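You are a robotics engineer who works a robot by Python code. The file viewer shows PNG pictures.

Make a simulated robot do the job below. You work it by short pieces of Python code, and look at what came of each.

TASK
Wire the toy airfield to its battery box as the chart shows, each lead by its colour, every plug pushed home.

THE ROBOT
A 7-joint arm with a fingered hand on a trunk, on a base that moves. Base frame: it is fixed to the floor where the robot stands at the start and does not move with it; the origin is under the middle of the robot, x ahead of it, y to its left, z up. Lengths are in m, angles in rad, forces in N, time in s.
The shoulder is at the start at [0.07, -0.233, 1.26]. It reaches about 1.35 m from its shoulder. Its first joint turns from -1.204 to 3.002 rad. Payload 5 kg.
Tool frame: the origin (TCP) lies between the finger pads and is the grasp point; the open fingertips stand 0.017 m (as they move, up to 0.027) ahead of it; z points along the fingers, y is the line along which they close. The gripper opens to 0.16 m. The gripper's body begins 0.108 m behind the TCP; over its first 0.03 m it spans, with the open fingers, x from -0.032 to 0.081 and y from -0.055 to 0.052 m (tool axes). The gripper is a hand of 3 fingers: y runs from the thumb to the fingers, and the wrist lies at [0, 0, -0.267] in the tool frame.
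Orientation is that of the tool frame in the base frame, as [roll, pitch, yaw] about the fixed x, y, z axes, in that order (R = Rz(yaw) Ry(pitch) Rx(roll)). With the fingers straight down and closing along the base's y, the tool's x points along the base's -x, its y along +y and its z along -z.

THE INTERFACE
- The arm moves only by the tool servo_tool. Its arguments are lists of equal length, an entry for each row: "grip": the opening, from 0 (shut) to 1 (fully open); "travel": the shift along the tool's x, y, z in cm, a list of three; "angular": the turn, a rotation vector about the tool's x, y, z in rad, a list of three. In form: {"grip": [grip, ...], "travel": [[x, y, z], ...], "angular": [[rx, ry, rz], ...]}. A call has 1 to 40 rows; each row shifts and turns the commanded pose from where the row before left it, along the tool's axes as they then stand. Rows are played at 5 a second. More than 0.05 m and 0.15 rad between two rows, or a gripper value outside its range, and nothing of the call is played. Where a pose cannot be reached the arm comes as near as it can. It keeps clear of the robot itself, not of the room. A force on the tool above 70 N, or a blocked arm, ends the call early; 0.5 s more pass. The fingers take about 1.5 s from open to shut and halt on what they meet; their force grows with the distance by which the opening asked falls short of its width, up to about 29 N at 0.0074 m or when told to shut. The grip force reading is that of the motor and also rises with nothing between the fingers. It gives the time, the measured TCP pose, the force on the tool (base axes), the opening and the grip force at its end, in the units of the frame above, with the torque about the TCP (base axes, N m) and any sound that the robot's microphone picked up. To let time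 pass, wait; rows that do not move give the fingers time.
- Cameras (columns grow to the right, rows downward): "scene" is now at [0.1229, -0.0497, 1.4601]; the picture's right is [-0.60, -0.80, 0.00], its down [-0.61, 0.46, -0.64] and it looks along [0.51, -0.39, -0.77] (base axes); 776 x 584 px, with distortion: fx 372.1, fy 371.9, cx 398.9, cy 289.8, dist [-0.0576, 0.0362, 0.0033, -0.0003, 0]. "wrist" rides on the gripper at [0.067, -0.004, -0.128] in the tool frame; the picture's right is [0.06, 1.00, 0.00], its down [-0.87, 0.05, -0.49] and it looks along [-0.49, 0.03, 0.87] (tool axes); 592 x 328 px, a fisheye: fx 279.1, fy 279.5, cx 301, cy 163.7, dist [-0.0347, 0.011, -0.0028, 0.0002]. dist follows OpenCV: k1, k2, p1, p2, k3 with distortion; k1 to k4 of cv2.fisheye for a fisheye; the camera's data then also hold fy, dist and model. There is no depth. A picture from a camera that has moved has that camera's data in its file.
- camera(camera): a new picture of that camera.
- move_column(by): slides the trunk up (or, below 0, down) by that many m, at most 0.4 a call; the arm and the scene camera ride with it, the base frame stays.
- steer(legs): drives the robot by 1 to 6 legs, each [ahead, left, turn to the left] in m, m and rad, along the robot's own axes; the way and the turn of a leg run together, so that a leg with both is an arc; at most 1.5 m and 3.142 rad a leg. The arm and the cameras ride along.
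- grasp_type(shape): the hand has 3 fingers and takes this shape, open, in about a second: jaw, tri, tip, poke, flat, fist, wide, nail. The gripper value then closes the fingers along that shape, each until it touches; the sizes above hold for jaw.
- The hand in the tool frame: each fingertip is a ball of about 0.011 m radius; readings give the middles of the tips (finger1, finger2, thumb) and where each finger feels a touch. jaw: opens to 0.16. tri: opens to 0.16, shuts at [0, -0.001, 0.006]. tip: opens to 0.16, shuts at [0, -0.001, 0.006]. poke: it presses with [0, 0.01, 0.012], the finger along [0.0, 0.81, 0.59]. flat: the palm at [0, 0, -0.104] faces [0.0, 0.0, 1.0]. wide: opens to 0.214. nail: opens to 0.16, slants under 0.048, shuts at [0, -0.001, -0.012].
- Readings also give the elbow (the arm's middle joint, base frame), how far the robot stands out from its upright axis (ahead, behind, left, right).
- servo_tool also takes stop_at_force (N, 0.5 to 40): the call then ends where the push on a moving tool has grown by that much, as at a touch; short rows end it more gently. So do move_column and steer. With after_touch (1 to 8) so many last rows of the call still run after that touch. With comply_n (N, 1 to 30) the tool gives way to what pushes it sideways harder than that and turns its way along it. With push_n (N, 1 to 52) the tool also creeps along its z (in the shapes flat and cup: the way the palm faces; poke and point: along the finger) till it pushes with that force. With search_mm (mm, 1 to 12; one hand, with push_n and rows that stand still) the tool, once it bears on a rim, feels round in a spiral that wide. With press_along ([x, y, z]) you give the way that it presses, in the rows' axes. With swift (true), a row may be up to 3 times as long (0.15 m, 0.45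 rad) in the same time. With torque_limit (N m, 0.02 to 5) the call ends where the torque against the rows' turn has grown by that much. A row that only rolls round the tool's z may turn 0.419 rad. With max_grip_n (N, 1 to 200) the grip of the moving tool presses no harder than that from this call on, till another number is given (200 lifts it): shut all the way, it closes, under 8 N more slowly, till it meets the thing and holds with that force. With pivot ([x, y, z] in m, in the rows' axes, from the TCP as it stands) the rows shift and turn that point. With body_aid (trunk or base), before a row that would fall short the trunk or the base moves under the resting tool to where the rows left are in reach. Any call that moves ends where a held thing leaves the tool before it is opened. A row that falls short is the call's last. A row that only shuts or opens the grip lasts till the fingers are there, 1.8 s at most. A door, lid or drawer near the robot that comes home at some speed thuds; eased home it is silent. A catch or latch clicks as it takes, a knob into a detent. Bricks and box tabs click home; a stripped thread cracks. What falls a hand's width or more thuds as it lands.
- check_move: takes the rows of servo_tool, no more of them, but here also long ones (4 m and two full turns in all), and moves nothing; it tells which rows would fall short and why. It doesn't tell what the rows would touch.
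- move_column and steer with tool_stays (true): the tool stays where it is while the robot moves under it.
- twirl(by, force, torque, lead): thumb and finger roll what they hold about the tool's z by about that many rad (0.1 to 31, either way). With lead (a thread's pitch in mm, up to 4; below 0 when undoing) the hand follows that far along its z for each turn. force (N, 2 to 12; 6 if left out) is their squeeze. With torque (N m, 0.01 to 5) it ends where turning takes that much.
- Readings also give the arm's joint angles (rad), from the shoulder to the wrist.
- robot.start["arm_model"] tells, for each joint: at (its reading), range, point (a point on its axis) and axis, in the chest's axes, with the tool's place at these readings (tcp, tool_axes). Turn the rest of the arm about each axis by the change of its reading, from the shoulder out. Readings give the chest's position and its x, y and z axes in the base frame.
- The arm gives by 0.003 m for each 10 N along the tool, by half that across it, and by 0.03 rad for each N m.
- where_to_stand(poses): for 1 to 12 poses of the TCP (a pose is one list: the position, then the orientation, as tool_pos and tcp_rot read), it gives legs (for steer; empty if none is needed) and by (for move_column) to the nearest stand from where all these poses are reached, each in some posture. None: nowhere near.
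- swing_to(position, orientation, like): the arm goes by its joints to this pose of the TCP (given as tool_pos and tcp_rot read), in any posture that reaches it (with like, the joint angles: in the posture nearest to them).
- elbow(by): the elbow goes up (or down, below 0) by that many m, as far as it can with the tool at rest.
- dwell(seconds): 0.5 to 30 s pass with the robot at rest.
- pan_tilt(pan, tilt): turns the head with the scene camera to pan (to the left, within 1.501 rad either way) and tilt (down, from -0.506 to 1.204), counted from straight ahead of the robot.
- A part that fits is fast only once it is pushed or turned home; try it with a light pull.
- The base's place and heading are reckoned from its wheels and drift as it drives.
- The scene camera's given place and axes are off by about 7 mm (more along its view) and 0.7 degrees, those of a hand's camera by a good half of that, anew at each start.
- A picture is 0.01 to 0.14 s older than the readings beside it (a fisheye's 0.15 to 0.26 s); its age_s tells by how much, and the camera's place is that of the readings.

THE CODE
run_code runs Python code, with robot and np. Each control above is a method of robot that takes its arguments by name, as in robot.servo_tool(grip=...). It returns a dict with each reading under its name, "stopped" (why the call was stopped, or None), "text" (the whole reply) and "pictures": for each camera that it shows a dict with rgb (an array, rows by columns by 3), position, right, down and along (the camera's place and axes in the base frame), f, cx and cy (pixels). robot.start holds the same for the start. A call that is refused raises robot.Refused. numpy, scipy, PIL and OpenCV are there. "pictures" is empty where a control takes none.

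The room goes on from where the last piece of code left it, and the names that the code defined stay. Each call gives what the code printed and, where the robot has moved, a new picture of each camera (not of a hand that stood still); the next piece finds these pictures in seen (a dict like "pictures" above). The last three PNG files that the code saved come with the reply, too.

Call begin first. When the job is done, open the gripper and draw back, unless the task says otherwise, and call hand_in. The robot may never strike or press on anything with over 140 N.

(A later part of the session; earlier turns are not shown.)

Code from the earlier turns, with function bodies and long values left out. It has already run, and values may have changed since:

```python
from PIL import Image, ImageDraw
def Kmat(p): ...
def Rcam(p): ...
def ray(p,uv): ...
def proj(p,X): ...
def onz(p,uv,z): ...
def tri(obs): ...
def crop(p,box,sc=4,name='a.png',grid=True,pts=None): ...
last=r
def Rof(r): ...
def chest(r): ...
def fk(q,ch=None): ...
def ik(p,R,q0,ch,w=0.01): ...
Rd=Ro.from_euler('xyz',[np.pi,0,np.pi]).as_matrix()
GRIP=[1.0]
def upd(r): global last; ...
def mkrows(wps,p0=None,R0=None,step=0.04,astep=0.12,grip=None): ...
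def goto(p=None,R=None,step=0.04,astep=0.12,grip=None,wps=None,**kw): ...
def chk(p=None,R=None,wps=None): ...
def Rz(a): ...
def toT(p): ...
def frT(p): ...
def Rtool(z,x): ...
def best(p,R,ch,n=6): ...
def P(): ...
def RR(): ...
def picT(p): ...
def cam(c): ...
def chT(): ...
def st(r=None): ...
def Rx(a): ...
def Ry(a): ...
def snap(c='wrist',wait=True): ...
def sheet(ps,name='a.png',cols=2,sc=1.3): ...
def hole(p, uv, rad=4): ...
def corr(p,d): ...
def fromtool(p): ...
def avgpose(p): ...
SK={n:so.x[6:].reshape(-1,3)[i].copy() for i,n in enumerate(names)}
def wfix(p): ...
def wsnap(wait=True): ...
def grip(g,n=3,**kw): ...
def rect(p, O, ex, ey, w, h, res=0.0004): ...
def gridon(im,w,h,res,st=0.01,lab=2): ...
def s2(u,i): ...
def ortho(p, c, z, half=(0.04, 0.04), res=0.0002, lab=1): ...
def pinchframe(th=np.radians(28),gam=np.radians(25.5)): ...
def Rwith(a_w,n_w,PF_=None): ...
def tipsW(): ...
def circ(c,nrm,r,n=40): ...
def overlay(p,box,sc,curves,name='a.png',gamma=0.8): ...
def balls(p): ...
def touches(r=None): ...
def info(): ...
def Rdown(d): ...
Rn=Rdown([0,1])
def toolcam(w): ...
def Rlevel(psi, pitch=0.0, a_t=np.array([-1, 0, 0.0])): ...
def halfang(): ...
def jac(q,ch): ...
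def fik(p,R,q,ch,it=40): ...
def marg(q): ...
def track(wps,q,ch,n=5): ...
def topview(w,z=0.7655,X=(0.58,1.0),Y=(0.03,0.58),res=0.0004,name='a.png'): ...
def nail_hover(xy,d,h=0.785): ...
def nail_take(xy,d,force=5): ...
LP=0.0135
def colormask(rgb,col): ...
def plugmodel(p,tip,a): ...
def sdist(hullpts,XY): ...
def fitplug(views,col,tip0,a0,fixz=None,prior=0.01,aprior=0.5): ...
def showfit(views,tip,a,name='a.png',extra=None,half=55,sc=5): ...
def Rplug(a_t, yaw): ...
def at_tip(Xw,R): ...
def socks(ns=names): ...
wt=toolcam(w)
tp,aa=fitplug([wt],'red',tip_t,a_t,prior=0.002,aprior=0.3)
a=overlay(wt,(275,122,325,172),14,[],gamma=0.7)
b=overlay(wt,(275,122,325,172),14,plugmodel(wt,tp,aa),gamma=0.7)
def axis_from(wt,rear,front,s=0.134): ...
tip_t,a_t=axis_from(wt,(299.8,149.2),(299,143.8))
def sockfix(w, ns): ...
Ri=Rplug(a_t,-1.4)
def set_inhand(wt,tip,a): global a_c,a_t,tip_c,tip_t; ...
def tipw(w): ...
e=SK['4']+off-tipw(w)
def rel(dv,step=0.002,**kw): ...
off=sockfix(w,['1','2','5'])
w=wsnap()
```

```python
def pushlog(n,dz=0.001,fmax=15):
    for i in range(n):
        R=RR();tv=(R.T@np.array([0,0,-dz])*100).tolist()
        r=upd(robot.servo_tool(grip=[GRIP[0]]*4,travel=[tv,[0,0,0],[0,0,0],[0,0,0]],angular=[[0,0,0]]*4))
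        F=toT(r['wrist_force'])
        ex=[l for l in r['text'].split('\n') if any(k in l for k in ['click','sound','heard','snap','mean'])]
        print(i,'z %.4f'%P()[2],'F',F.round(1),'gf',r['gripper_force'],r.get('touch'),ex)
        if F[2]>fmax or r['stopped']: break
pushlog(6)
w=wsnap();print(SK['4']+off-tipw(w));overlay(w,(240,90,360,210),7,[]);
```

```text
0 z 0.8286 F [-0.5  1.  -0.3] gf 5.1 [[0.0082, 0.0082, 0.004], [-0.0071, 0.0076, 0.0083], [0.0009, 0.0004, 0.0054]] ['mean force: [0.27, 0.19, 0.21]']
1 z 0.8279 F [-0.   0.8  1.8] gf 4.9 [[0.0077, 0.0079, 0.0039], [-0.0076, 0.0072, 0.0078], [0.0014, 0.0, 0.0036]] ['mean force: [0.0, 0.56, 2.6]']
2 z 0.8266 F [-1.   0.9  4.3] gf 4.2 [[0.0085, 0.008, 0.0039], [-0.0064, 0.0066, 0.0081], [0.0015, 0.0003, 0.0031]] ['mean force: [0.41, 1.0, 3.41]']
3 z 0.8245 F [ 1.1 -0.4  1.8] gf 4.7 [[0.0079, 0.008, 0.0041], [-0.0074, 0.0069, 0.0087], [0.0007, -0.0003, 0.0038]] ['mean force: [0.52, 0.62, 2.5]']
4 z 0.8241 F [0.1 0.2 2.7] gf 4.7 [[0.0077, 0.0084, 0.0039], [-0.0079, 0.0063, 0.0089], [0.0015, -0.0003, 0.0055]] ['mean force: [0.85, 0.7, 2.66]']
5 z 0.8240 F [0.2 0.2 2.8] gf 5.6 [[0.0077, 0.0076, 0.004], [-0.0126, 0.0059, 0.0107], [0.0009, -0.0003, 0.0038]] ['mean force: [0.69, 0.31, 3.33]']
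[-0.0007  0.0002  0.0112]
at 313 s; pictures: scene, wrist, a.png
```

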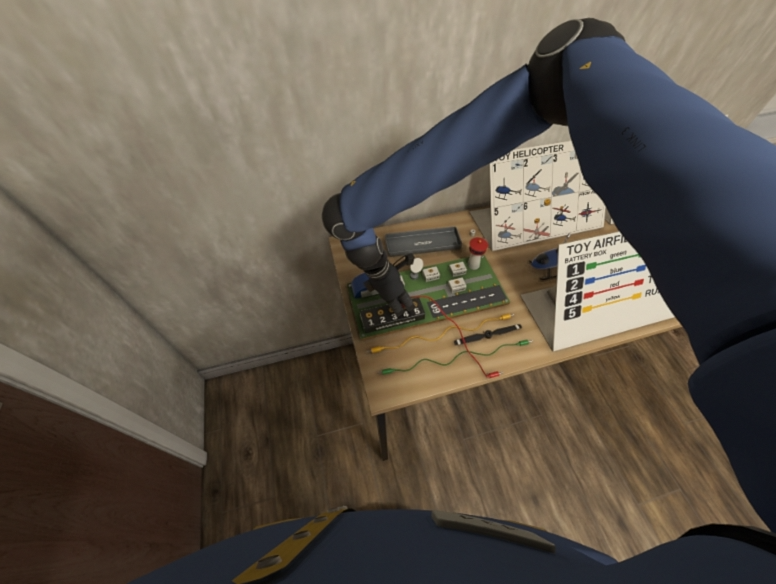

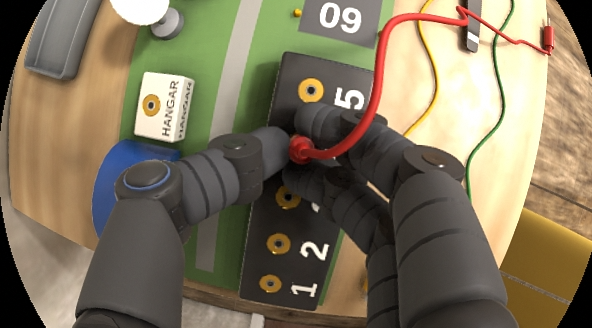

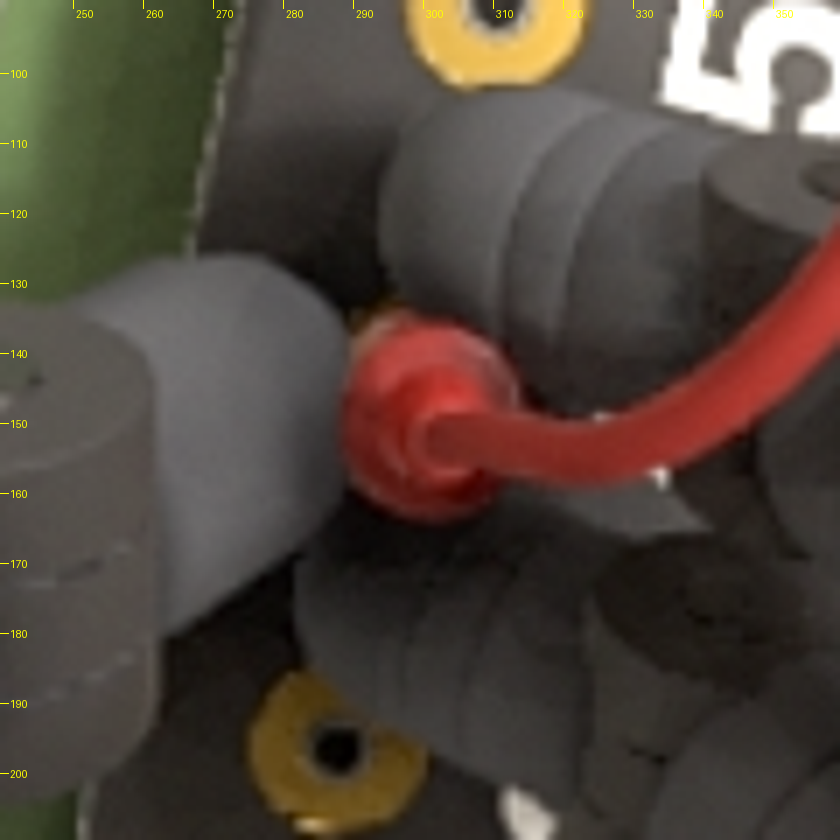

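```python
grip(0.16,n=3);info()
rel([0,0.004,0.012],step=0.004);rel([0,0.04,0.04],step=0.01);info()
wa=wsnap()
grip(0.5)
Rside=Rtool([0.55,0,-0.83],[-1,0,0])
wps=[([0.84,0.48,0.94],Rn),([0.80,0.46,0.95],Rd),([0.80,0.44,0.93],Rside)]
chk(wps=wps);goto(wps=wps,step=0.02);st();wb=wsnap();sheet([wa,wb])
```

```text
t 314.7 p [0.856  0.4041 0.8261] F [2.3 0.3 8.1] op 0.0263 gf 0.1 tips [[0.0152, 0.0238, 0.0056], [-0.0148, 0.0236, 0.0062], [0.0, -0.0251, 0.0047]] touch [None, [-0.0212, 0.0223, 0.0176], None] h [0.0659 0.0552 0.0618] {}
t 317.6 p [0.8542 0.4482 0.8747] F [ 0.5 -1.1 -0.1] op 0.0259 gf 0.1 tips [[0.0152, 0.0238, 0.0056], [-0.0148, 0.0236, 0.0062], [0.0, -0.0251, 0.0047]] touch None h [0.1145 0.1037 0.1104] {}
every row is in reach
fingertips at the last pose, as now bent (base frame): [[0.923, 0.12, 0.918], [0.946, 0.11, 0.935], [0.892, 0.024, 0.927]]
t 325.3 p [0.7996 0.4399 0.9303] z [ 0.556 -0.004 -0.831] x [-0.831  0.005 -0.556] F [ 0.7 -0.   0.3] open 0.0794 gf 0.0 q [1.506, 0.372, -2.047, 2.154, -1.101, -0.908, 1.44] elb [0.66 0.04 1.41]
at 326 s; pictures: scene, wrist, a.png
```

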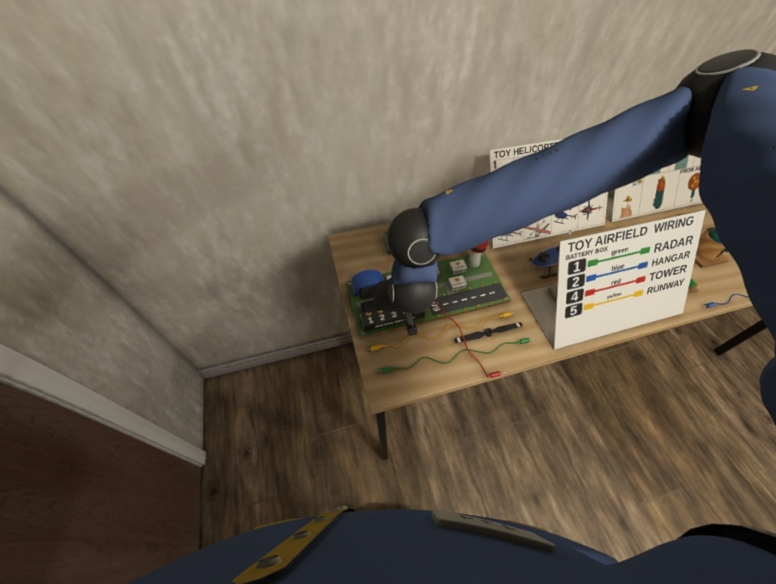

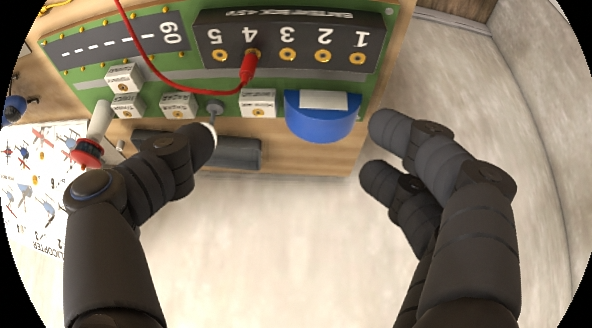

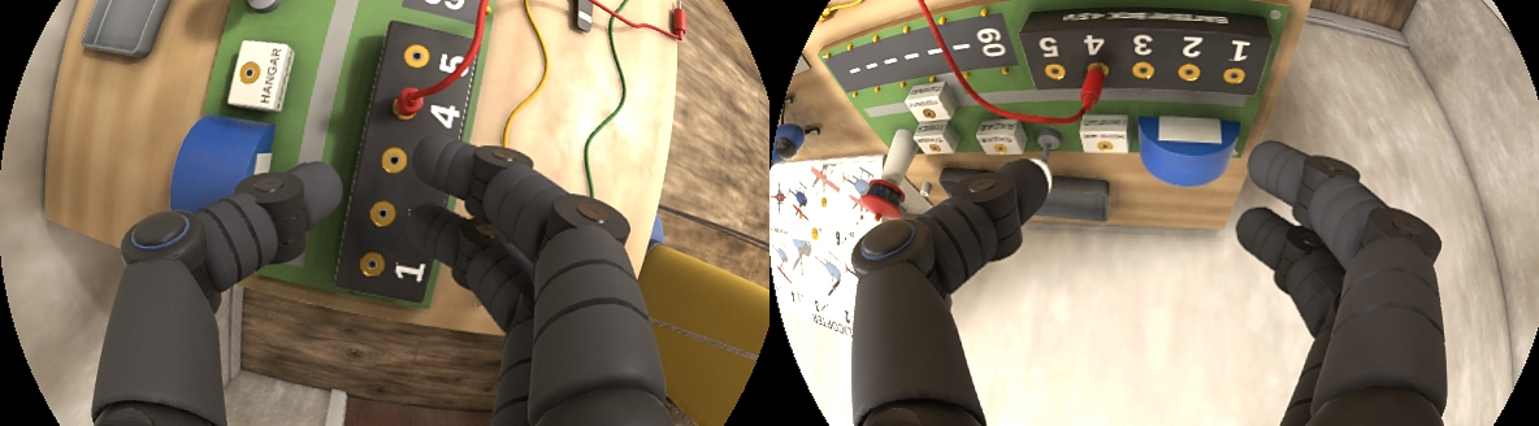

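```python
Rside=Rtool([0.62,-0.1,-0.78],[-1,0.15,0])
wps=[([0.76,0.47,0.88],Rside),([0.775,0.465,0.812],Rside)]
chk(wps=wps);goto(wps=wps,step=0.015,stop_at_force=4);st();wb=wsnap()
def sideview(w,n,name='a.png',res=0.0001,model=True):
    d=SK[n]-w['position'];ex=np.cross(d,[0,0,1.]);ex/=np.linalg.norm(ex)
    ww,hh=(-0.025,0.025),(-0.05,0.015)
    im=rect(w,SK[n],ex,np.array([0,0,-1.]),ww,hh,res);im=(255*(im/255.)**0.8).astype(np.uint8)
    im=gridon(im,ww,hh,res,st=0.005,lab=1)
    if name: Image.fromarray(im).save(name)
    return im
sheet([sideview(wb,'4'),sideview(wb,'3')],sc=1.4)
```

```text
every row is in reach
fingertips at the last pose, as now bent (base frame): [[0.919, 0.151, 0.798], [0.939, 0.138, 0.817], [0.874, 0.06, 0.809]]
t 332.4 p [0.7758 0.465  0.8118] z [ 0.616 -0.096 -0.782] x [-0.775  0.105 -0.623] F [ 0.1 -0.2  0.7] open 0.0794 gf 0.1 q [1.358, 0.187, -2.215, 1.997, -1.127, -1.133, 1.721] elb [0.69 0.14 1.33]
at 333 s; pictures: scene, wrist, a.png
```

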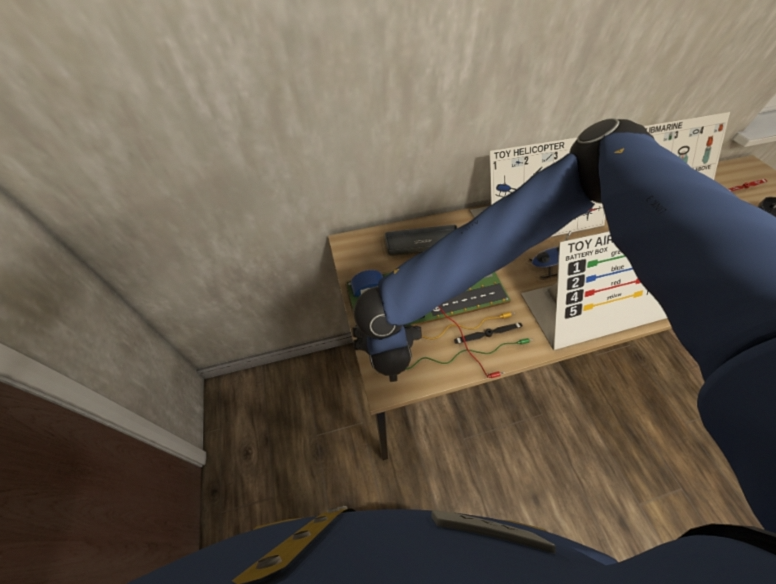

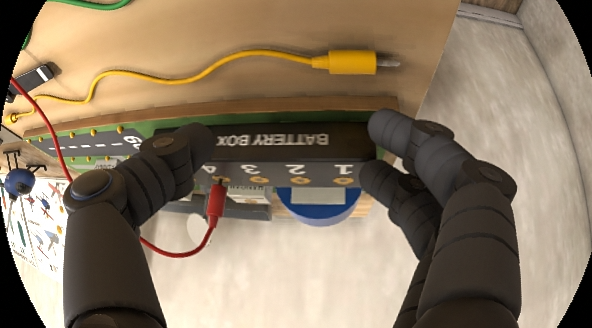

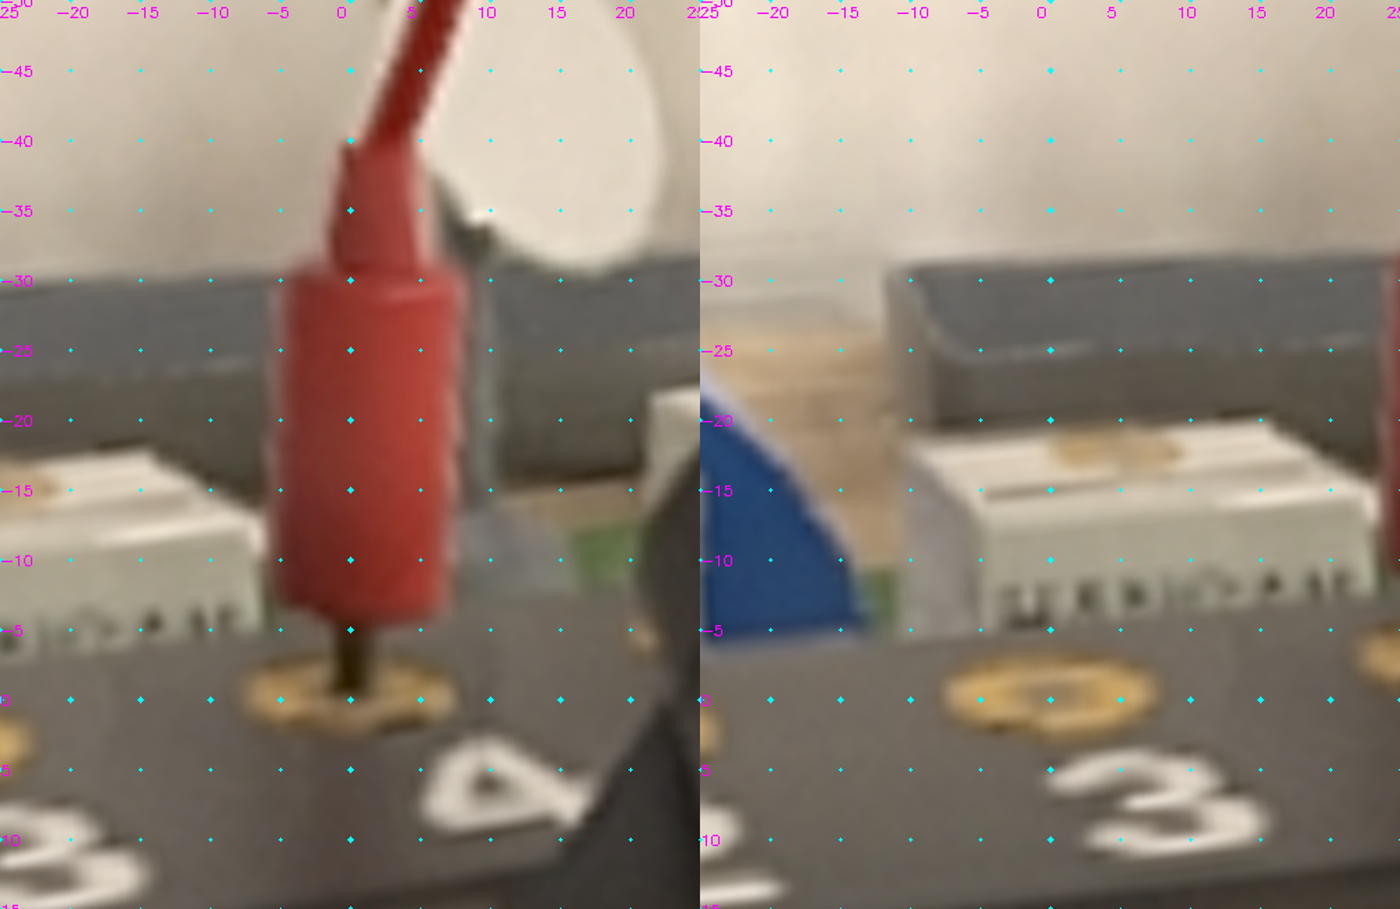

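```python
wps=[([0.76,0.47,0.88],Rside),([0.80,0.49,0.92],Rd),([0.845,0.48,0.90],Rn)]
goto(wps=wps,step=0.02);grip(0.25)
NK=np.array([-0.0075,0.001,0.0055])
Rq=Rdown([0.25,1])
neck=SK['4']+[0,-0.001,0.038]
goto(neck+[0.008,0.04,0.012]-Rq@NK,Rq,step=0.02);goto(neck+[0,0,0.008]-Rq@NK,Rq,step=0.008,stop_at_force=3)
w=wsnap();info()
tp,aa=fitplug([w,wb],'red',SK['4']+[0,0,-0.007],[0,0,-1],prior=0.003,aprior=0.05);print(tp-SK['4'],aa)
showfit([w,wb],tp,aa,extra=balls(w),half=70)
```

```text
t 344.0 p [0.8468 0.3921 0.8514] F [-0.7 -0.3 -0.3] op 0.0411 gf 0.1 tips [[0.0151, 0.0312, 0.0063], [-0.0144, 0.0309, 0.0061], [-0.0002, -0.0309, 0.0038]] touch None h [0.0851 0.0853 0.0876] {}
[-0.0001 -0.0007 -0.0061] [ 0.0393  0.0154 -0.9991]
at 344 s; pictures: scene, wrist, a.png
```

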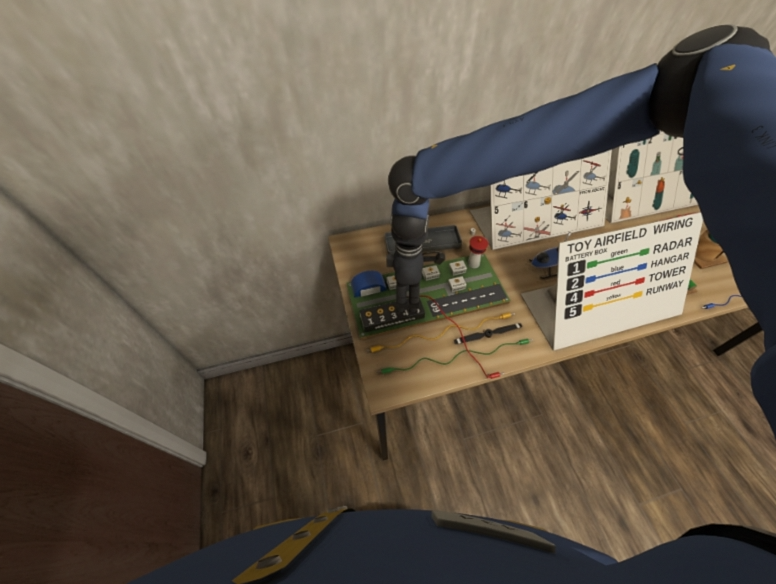

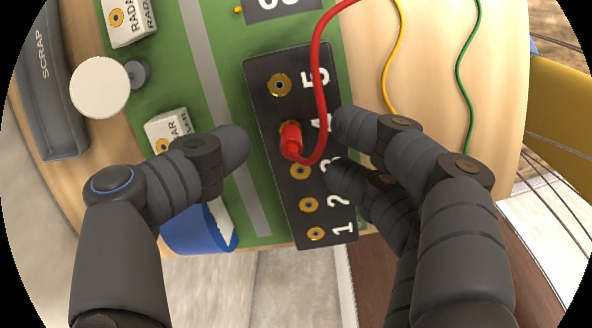

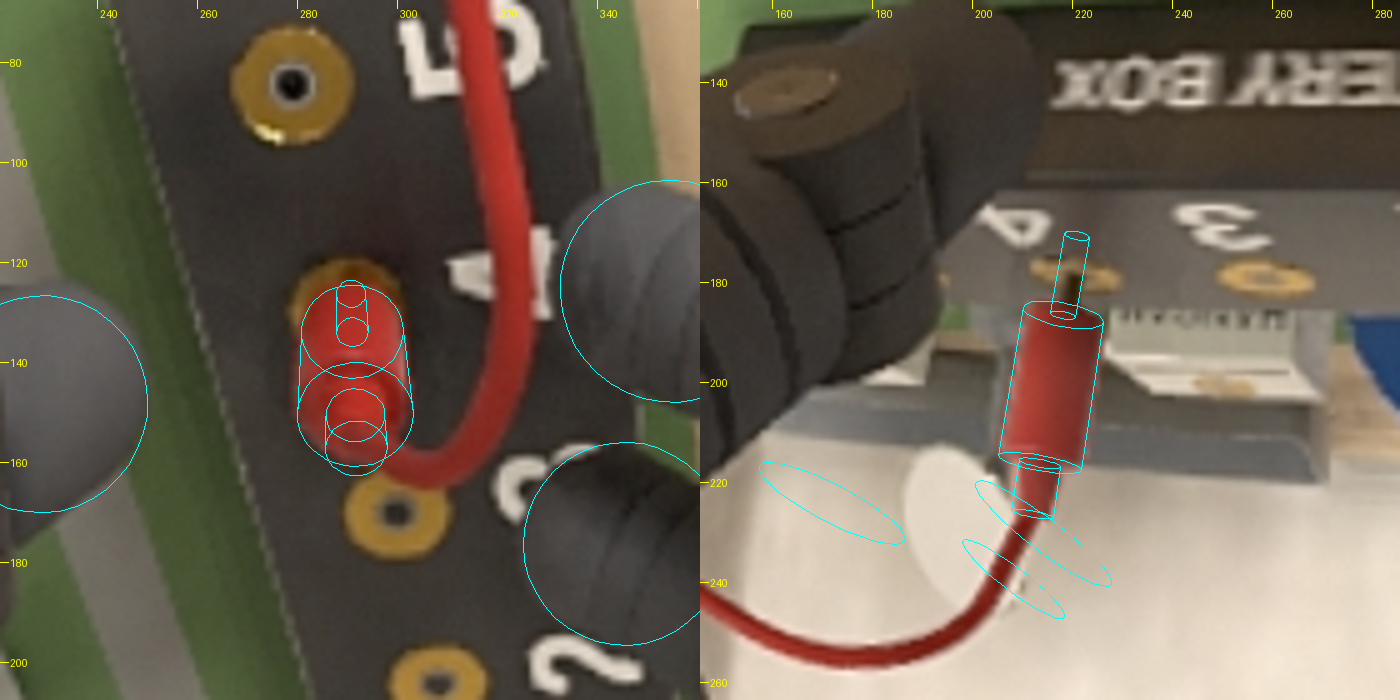

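```python
def meanF(r=None):
    r=r or last
    return toT(r.get('mean force',r['wrist_force'])).round(1)
neck=tp-aa*0.0455
goto(neck-Rq@NK,Rq,step=0.003);grip(0.06,max_grip_n=10);info()
grip(0.0,n=5,max_grip_n=10);info();print(meanF(),halfang())
w=wsnap();overlay(w,(240,100,360,210),7,[]);
```

```text
t 346.8 p [0.8471 0.392  0.8441] F [ 0.4 -0.1  1.5] op 0.009 gf 0.0 tips [[0.0152, 0.0165, 0.0076], [-0.015, 0.0152, 0.0069], [0.0004, -0.0168, 0.0051]] touch None h [0.0766 0.0772 0.079 ] {}
t 348.6 p [0.8467 0.3925 0.8451] F [-1.   2.1  2.4] op 0.0 gf 9.7 tips [[0.0154, 0.0039, 0.0053], [-0.015, 0.0089, 0.0074], [-0.0005, -0.0086, 0.0044]] touch [None, [-0.0099, 0.0061, 0.0136], [-0.002, -0.0012, 0.0061]] h [0.0798 0.0778 0.0807] {}
[0.  0.4 1.8] (np.float64(37.1), array([ 0.17, -0.66, -0.73]), array([-0.88,  0.43, -0.22]))
at 349 s; pictures: scene, wrist, a.png
```

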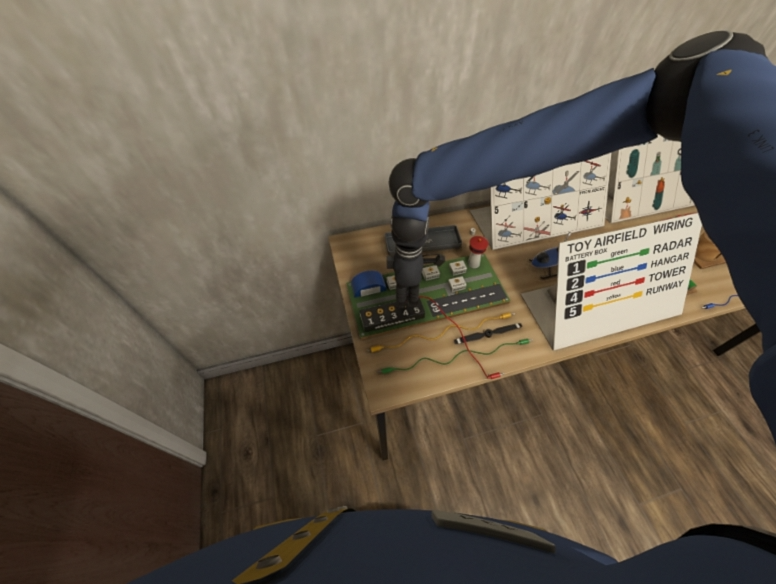

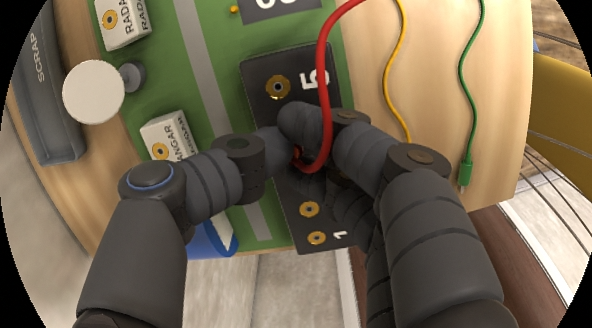

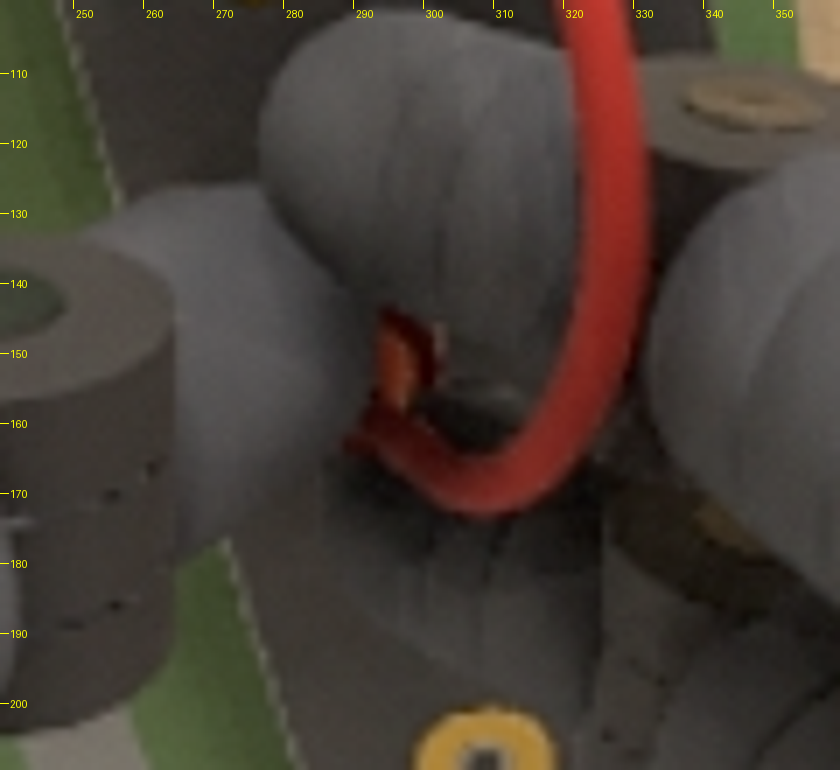

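```python
def pushlog(n,dz=0.001,fmax=15):
    for i in range(n):
        R=RR();tv=(R.T@np.array([0,0,-dz])*100).tolist()
        r=upd(robot.servo_tool(grip=[GRIP[0]]*4,travel=[tv,[0,0,0],[0,0,0],[0,0,0]],angular=[[0,0,0]]*4))
        F=meanF(r)
        ex=[l for l in r['text'].split('\n') if any(k in l for k in ['click','sound','heard','snap','crack','thud'])]
        print(i,'z %.4f'%P()[2],'F',F,'gf',r['gripper_force'],r.get('touch'),ex)
        if np.linalg.norm(F)>fmax or r['stopped']: break
pushlog(14,fmax=22)
w=wsnap();overlay(w,(240,100,360,210),7,[]);
```

```text
0 z 0.8446 F [-0.4  1.8  5.1] gf 10.1 [None, [-0.0104, 0.0067, 0.0137], [-0.0014, -0.0009, 0.0058]] []
1 z 0.8446 F [-0.3  1.3  5.9] gf 10.3 [None, [-0.0101, 0.0062, 0.0144], [-0.0024, -0.0012, 0.0062]] []
2 z 0.8443 F [-0.6  1.7  8. ] gf 10.0 [None, [-0.0097, 0.0059, 0.0138], [-0.0021, -0.001, 0.0054]] []
3 z 0.8429 F [-0.6  1.6 10.3] gf 10.0 [None, [-0.0103, 0.0067, 0.0146], [-0.0021, -0.0013, 0.0062]] []
4 z 0.8428 F [-0.8  1.6 11.1] gf 9.5 [None, [-0.0092, 0.0068, 0.0135], [-0.0017, -0.0017, 0.0066]] []
5 z 0.8438 F [-0.7  1.4 12.4] gf 10.1 [None, [-0.0112, 0.0061, 0.0137], [-0.0024, -0.0027, 0.0073]] []
6 z 0.8427 F [-0.1  1.5 14.1] gf 10.2 [None, [-0.0096, 0.006, 0.0131], [-0.0021, -0.0018, 0.0067]] []
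7 z 0.8415 F [-0.   2.2 14.9] gf 9.6 [None, [-0.0106, 0.0061, 0.014], [-0.0015, -0.0022, 0.0063]] []
8 z 0.8411 F [ 0.4  1.4 15.7] gf 10.1 [None, [-0.0103, 0.0062, 0.0129], [-0.0025, -0.0022, 0.0068]] []
9 z 0.8375 F [ 0.6  2.5 11.8] gf 9.9 [None, [-0.0094, 0.0058, 0.0138], [-0.0018, -0.0024, 0.0074]] ['heard: snap']
10 z 0.8371 F [ 0.5  1.5 10.2] gf 9.5 [None, [-0.0102, 0.0058, 0.012], [-0.0022, -0.0014, 0.0071]] []
11 z 0.8375 F [ 0.1  3.1 13.1] gf 10.2 [None, [-0.0105, 0.0063, 0.014], [-0.0014, -0.0018, 0.0069]] []
12 z 0.8372 F [ 1.   1.1 15.7] gf 10.1 [None, [-0.0107, 0.0058, 0.0127], [-0.0024, -0.0023, 0.0077]] []
13 z 0.8372 F [-0.2  2.3 15.8] gf 10.1 [None, [-0.0098, 0.0062, 0.0127], [-0.0016, -0.0021, 0.0076]] []
at 363 s; pictures: scene, wrist, a.png
```

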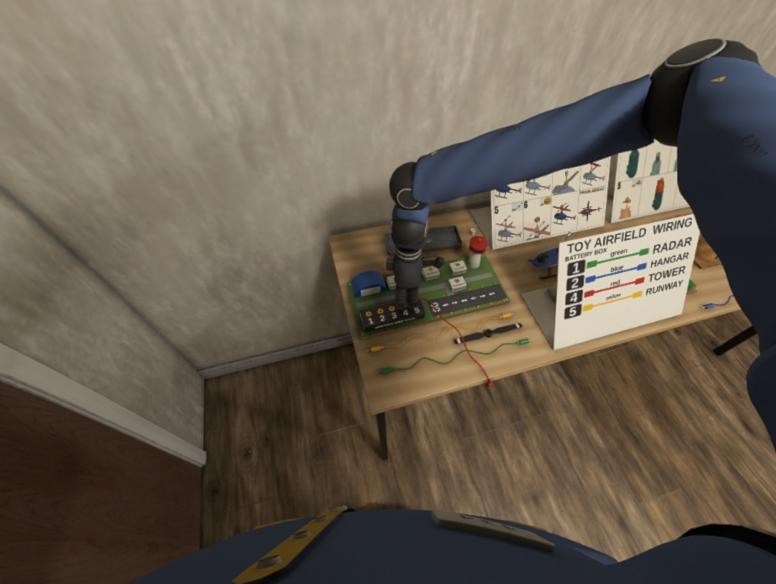

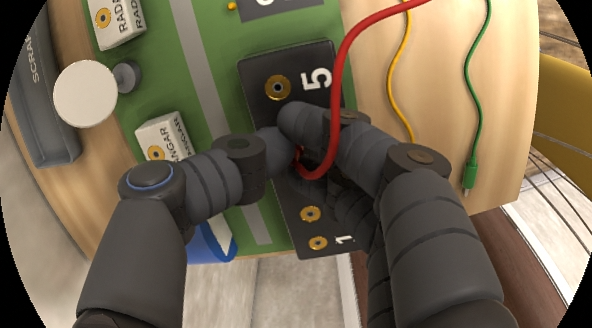

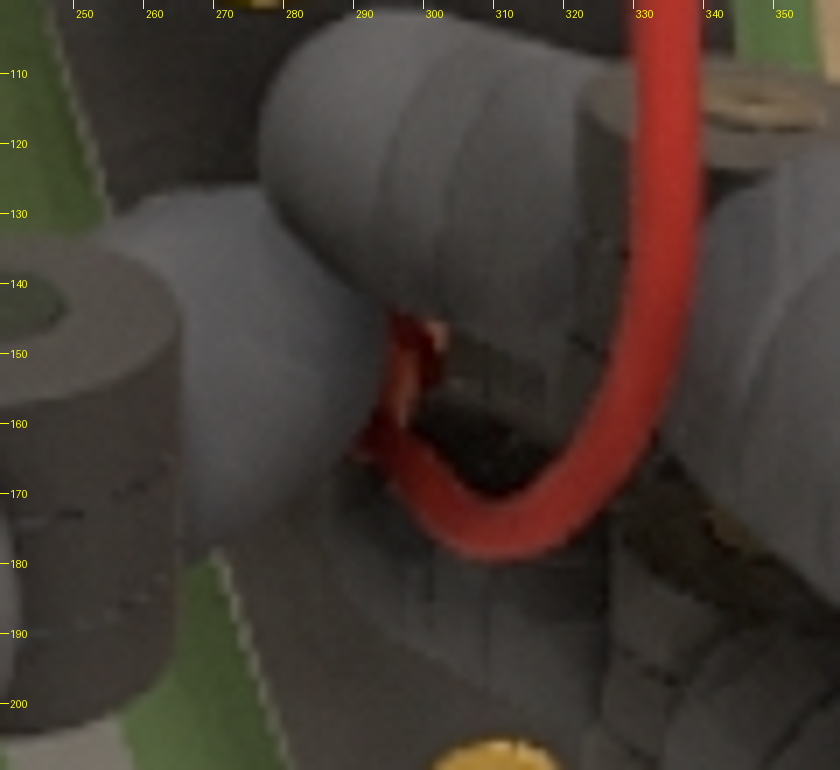

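```python
rel([0,0,0.005],step=0.0025);grip(0.25,n=3);info()
rel([0.008,0.04,0.012],step=0.01);rel([0,0.03,0.05],step=0.02);grip(0.5,max_grip_n=200)
wps=[([0.80,0.49,0.92],Rd),([0.76,0.47,0.88],Rside),([0.775,0.465,0.812],Rside)]
goto(wps=wps,step=0.02);wb=wsnap();sheet([sideview(wb,'4')],cols=1,sc=1.2)
goto(wps=[([0.76,0.47,0.88],Rside),([0.64,0.36,0.92],Rd)],step=0.03);grip(1.0);w1=wsnap()
```

```text
t 365.1 p [0.8474 0.3948 0.8379] F [0.3 0.5 0.2] op 0.0409 gf 0.0 tips [[0.0156, 0.0313, 0.006], [-0.0152, 0.031, 0.0066], [-0.0008, -0.0324, 0.0052]] touch None h [0.0719 0.0715 0.0726] {}
at 379 s; pictures: scene, wrist, a.png
```

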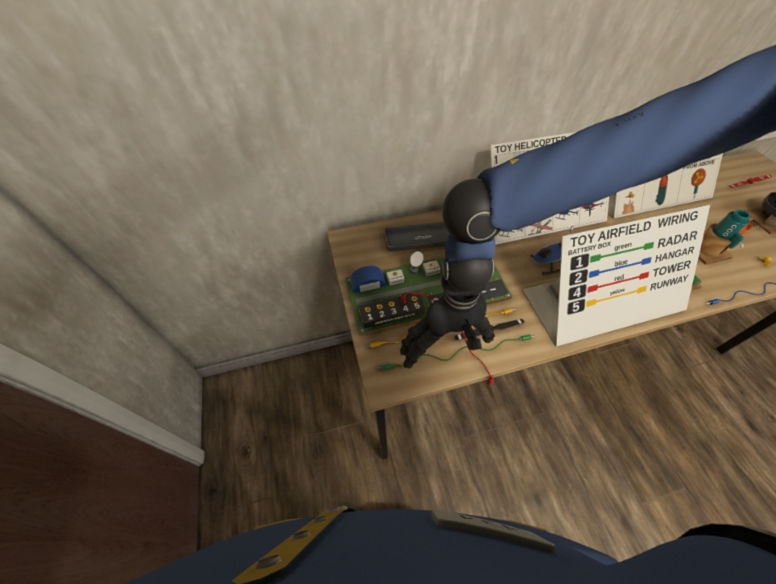

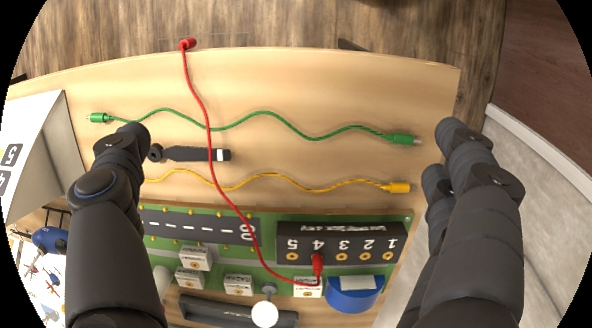

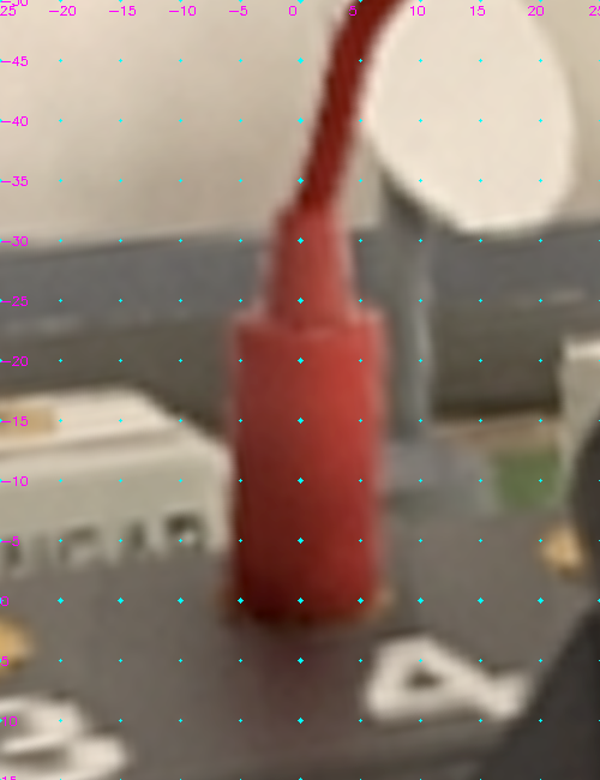

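```python
grip(0.5)
Ra=Rtool([0.15,0,-1],[-1,0,0])
wps=[([0.56,0.27,0.88],Ra),([0.56,0.26,0.80],Ra)]
chk(wps=wps);goto(wps=wps,step=0.03);st();w2=wsnap()
Rb=Rtool([0,0.2,-1],[0,-1,0])
wps=[([0.55,0.26,0.86],Ra),([0.57,0.25,0.85],Rb),([0.57,0.25,0.81],Rb)]
chk(wps=wps);goto(wps=wps,step=0.03);st();w3=wsnap();sheet([w2,w3])
```

```text
every row is in reach
fingertips at the last pose, as now bent (base frame): [[0.626, 0.058, 0.793], [0.653, 0.046, 0.796], [0.597, -0.041, 0.796]]
t 383.9 p [0.5605 0.2612 0.8013] z [ 0.147 -0.001 -0.989] x [-0.989  0.001 -0.147] F [ 0.6 -0.6 -0.2] open 0.0798 gf 0.1 q [1.375, 0.813, -2.189, 2.279, -0.944, -0.714, 1.042] elb [ 0.47 -0.13  1.35]
every row is in reach
fingertips at the last pose, as now bent (base frame): [[0.571, 0.001, 0.801], [0.583, 0.028, 0.806], [0.67, -0.028, 0.805]]
t 388.6 p [0.5701 0.2502 0.8096] z [ 0.002  0.196 -0.981] x [-0.004 -0.981 -0.196] F [-0.2  0.4  0. ] open 0.0798 gf 0.2 q [1.395, 0.923, -2.143, 2.175, -0.845, -0.353, -0.744] elb [ 0.42 -0.16  1.38]
at 389 s; pictures: scene, wrist, a.png
```

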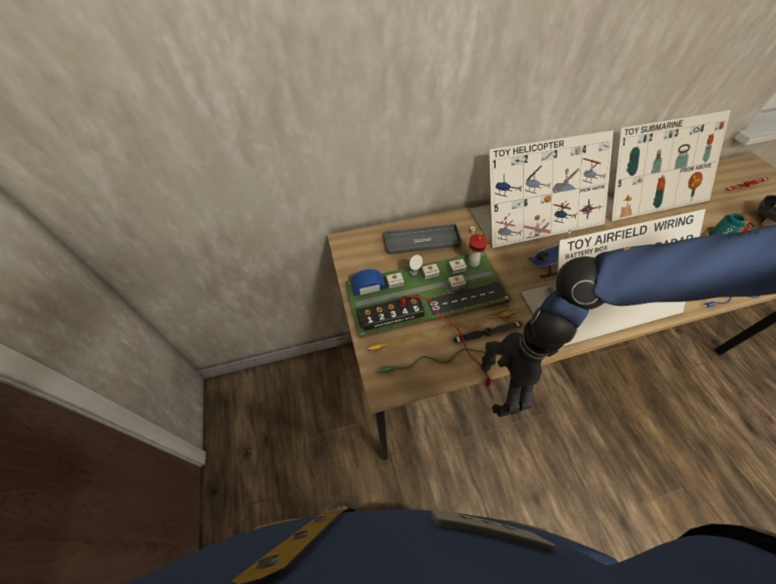

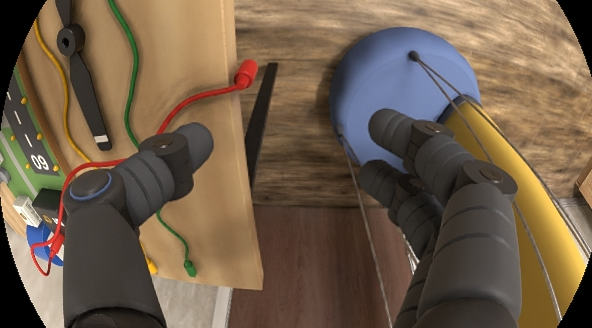

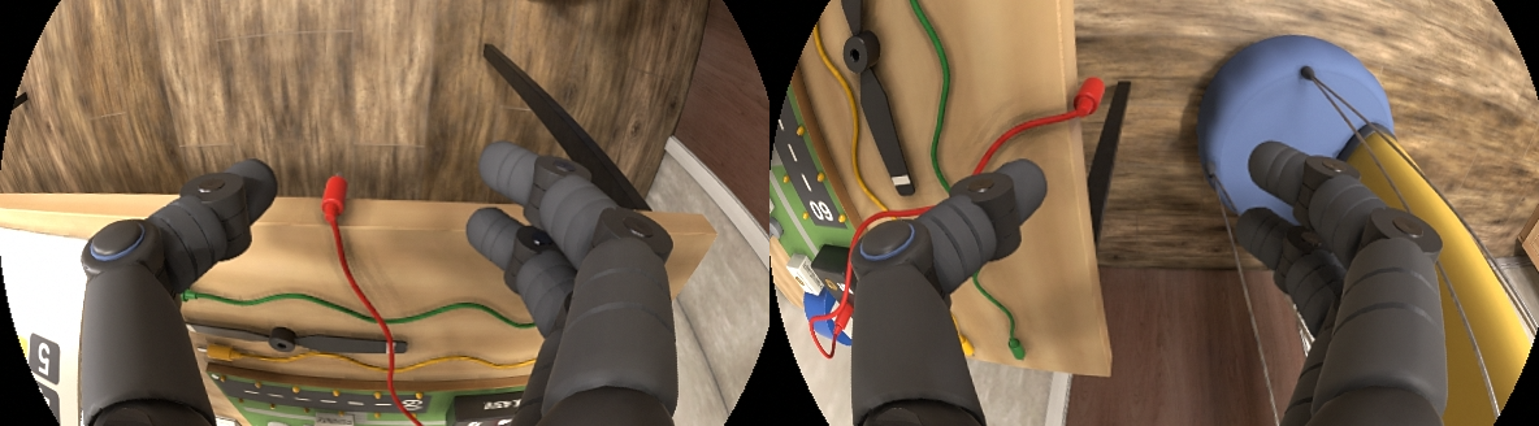

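```python
X1,e=tri([(w2,(256,169)),(w3,(241,86))]);print(X1,e)
a0=np.array([-.5,0,-.85]);tip,ap=fitplug([w2,w3,w1],'red',X1+a0*0.0455,a0);print(tip,ap,'grasp',tip-ap*(LP+.0125));showfit([w1,w2,w3],tip,ap)
print(onz(w3,(236,100),0.76),onz(w3,(235,60),0.76))
```

```text
[0.6034 0.2384 0.7611] [array([-0.7, -1. ]), array([-1.,  1.])]
[0.6025 0.2374 0.7155] [-0.0356 -0.0001 -0.9994] grasp [0.6034 0.2374 0.7415]
[0.6067 0.2482 0.76  ] [0.6061 0.2208 0.76  ]
at 389 s; pictures: a.png
```

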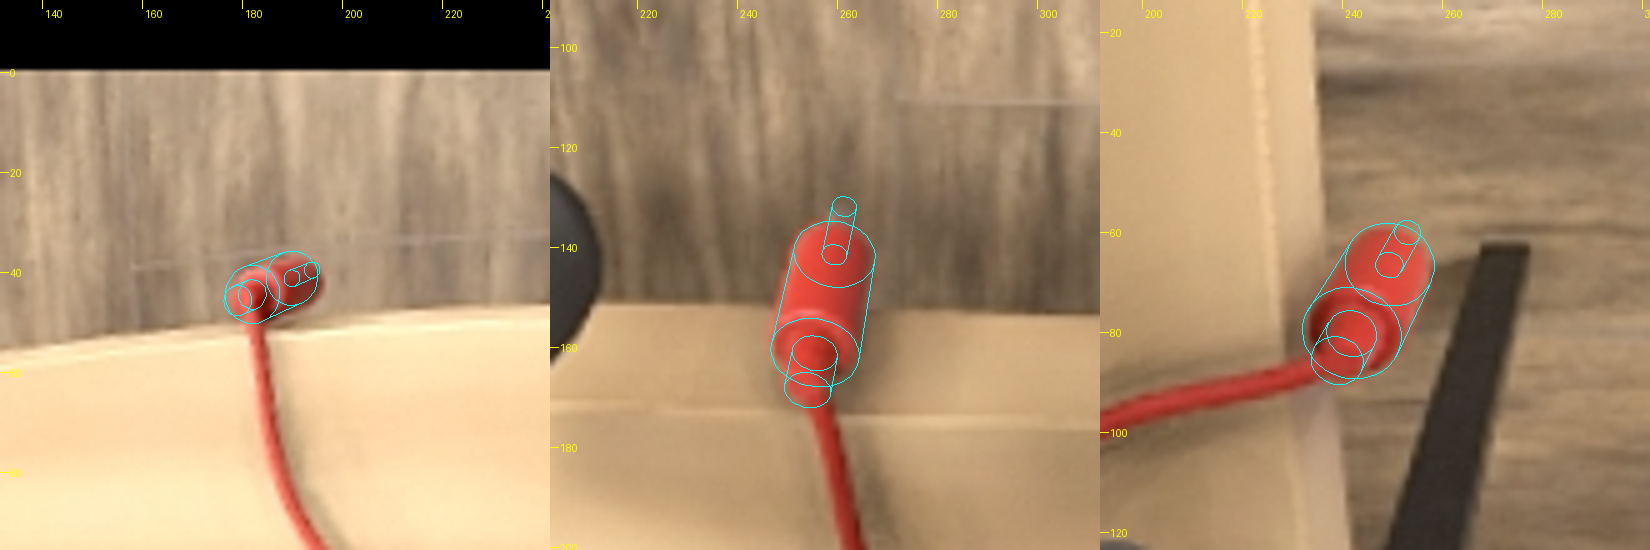

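```python
def edgeX(Y): return 0.611-(Y-0.24)*0.0275
goto([0.52,0.21,0.84],Rn,step=0.03);grip(1.0);th=np.array(last['fingertips'][2]);print(th)
def thumb_at(p,R): return np.array(p)-R@th
goto(thumb_at([edgeX(0.21)-0.016,0.21,0.80],Rn),Rn,step=0.02)
goto(thumb_at([edgeX(0.21)-0.0145,0.21,0.758],Rn),Rn,step=0.005,stop_at_force=3);info()
w1=wsnap()
goto(thumb_at([edgeX(0.32)-0.0145,0.32,0.758],Rn),Rn,step=0.006,stop_at_force=4);info()
w2=wsnap();sheet([w1,w2])
```

```text
[ 0.0001 -0.0925  0.0051]
t 395.7 p [0.5042 0.2102 0.7646] F [ 0.   0.  -0.1] op 0.1593 gf 0.0 tips [[0.0146, 0.0906, 0.0059], [-0.0155, 0.091, 0.0062], [0.0001, -0.0925, 0.0051]] touch None h [-0.0015 -0.0017 -0.0004] {}
t 400.9 p [0.5026 0.3199 0.7633] F [-0.5 -0.2 -0.5] op 0.1593 gf 0.1 tips [[0.0146, 0.0906, 0.0059], [-0.0155, 0.091, 0.0062], [0.0001, -0.0925, 0.0051]] touch None h [-0.0028 -0.003  -0.0017] {}
at 402 s; pictures: scene, wrist, a.png
```

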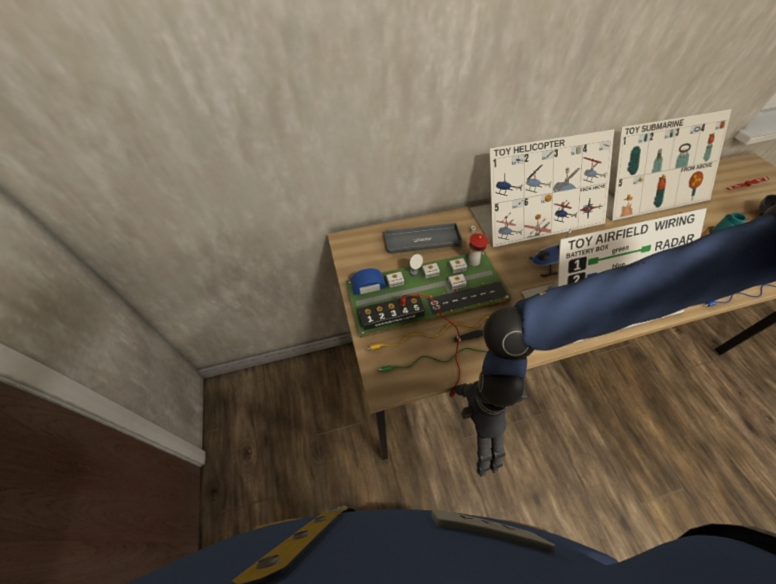

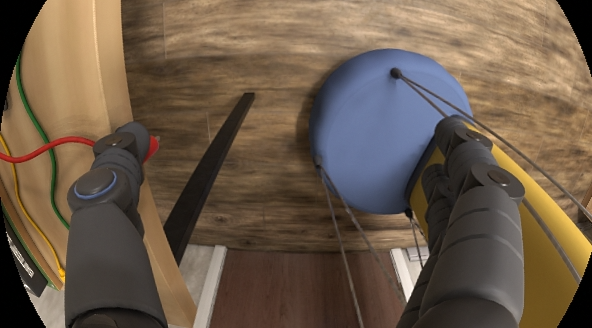

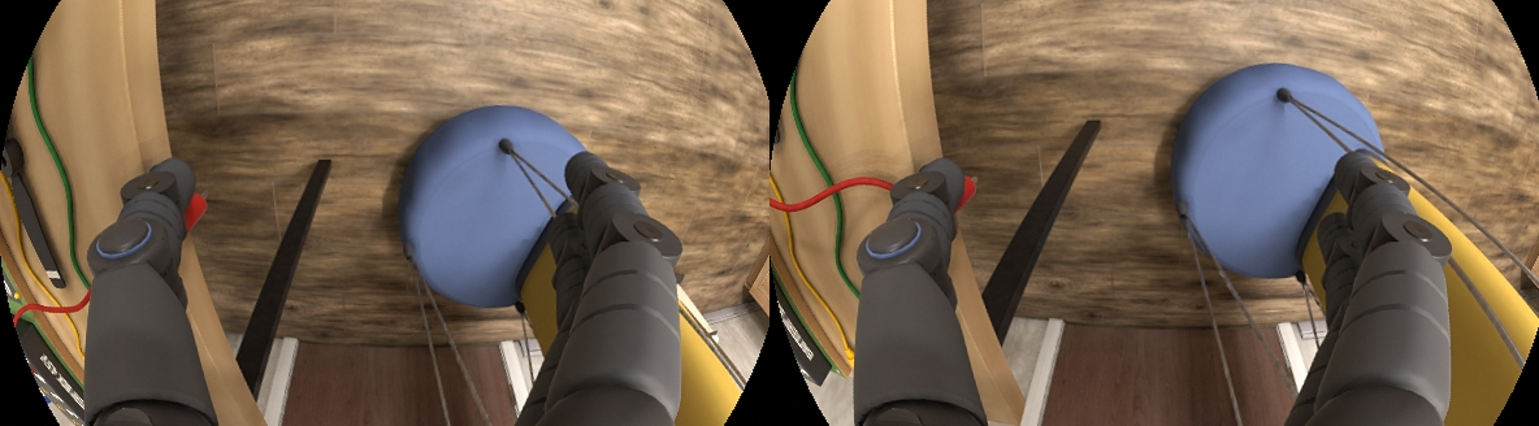

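```python
rel([-0.004,-0.02,0],step=0.005);rel([0,0,0.05],step=0.02)
goto([0.57,0.33,0.82],Rb,step=0.02);grip(0.6);w3=wsnap()
goto([0.55,0.34,0.87],Ra,step=0.03);goto([0.55,0.34,0.80],Ra,step=0.03);w2=wsnap();sheet([w2,w3])
```

```text
at 413 s; pictures: scene, wrist, a.png
```

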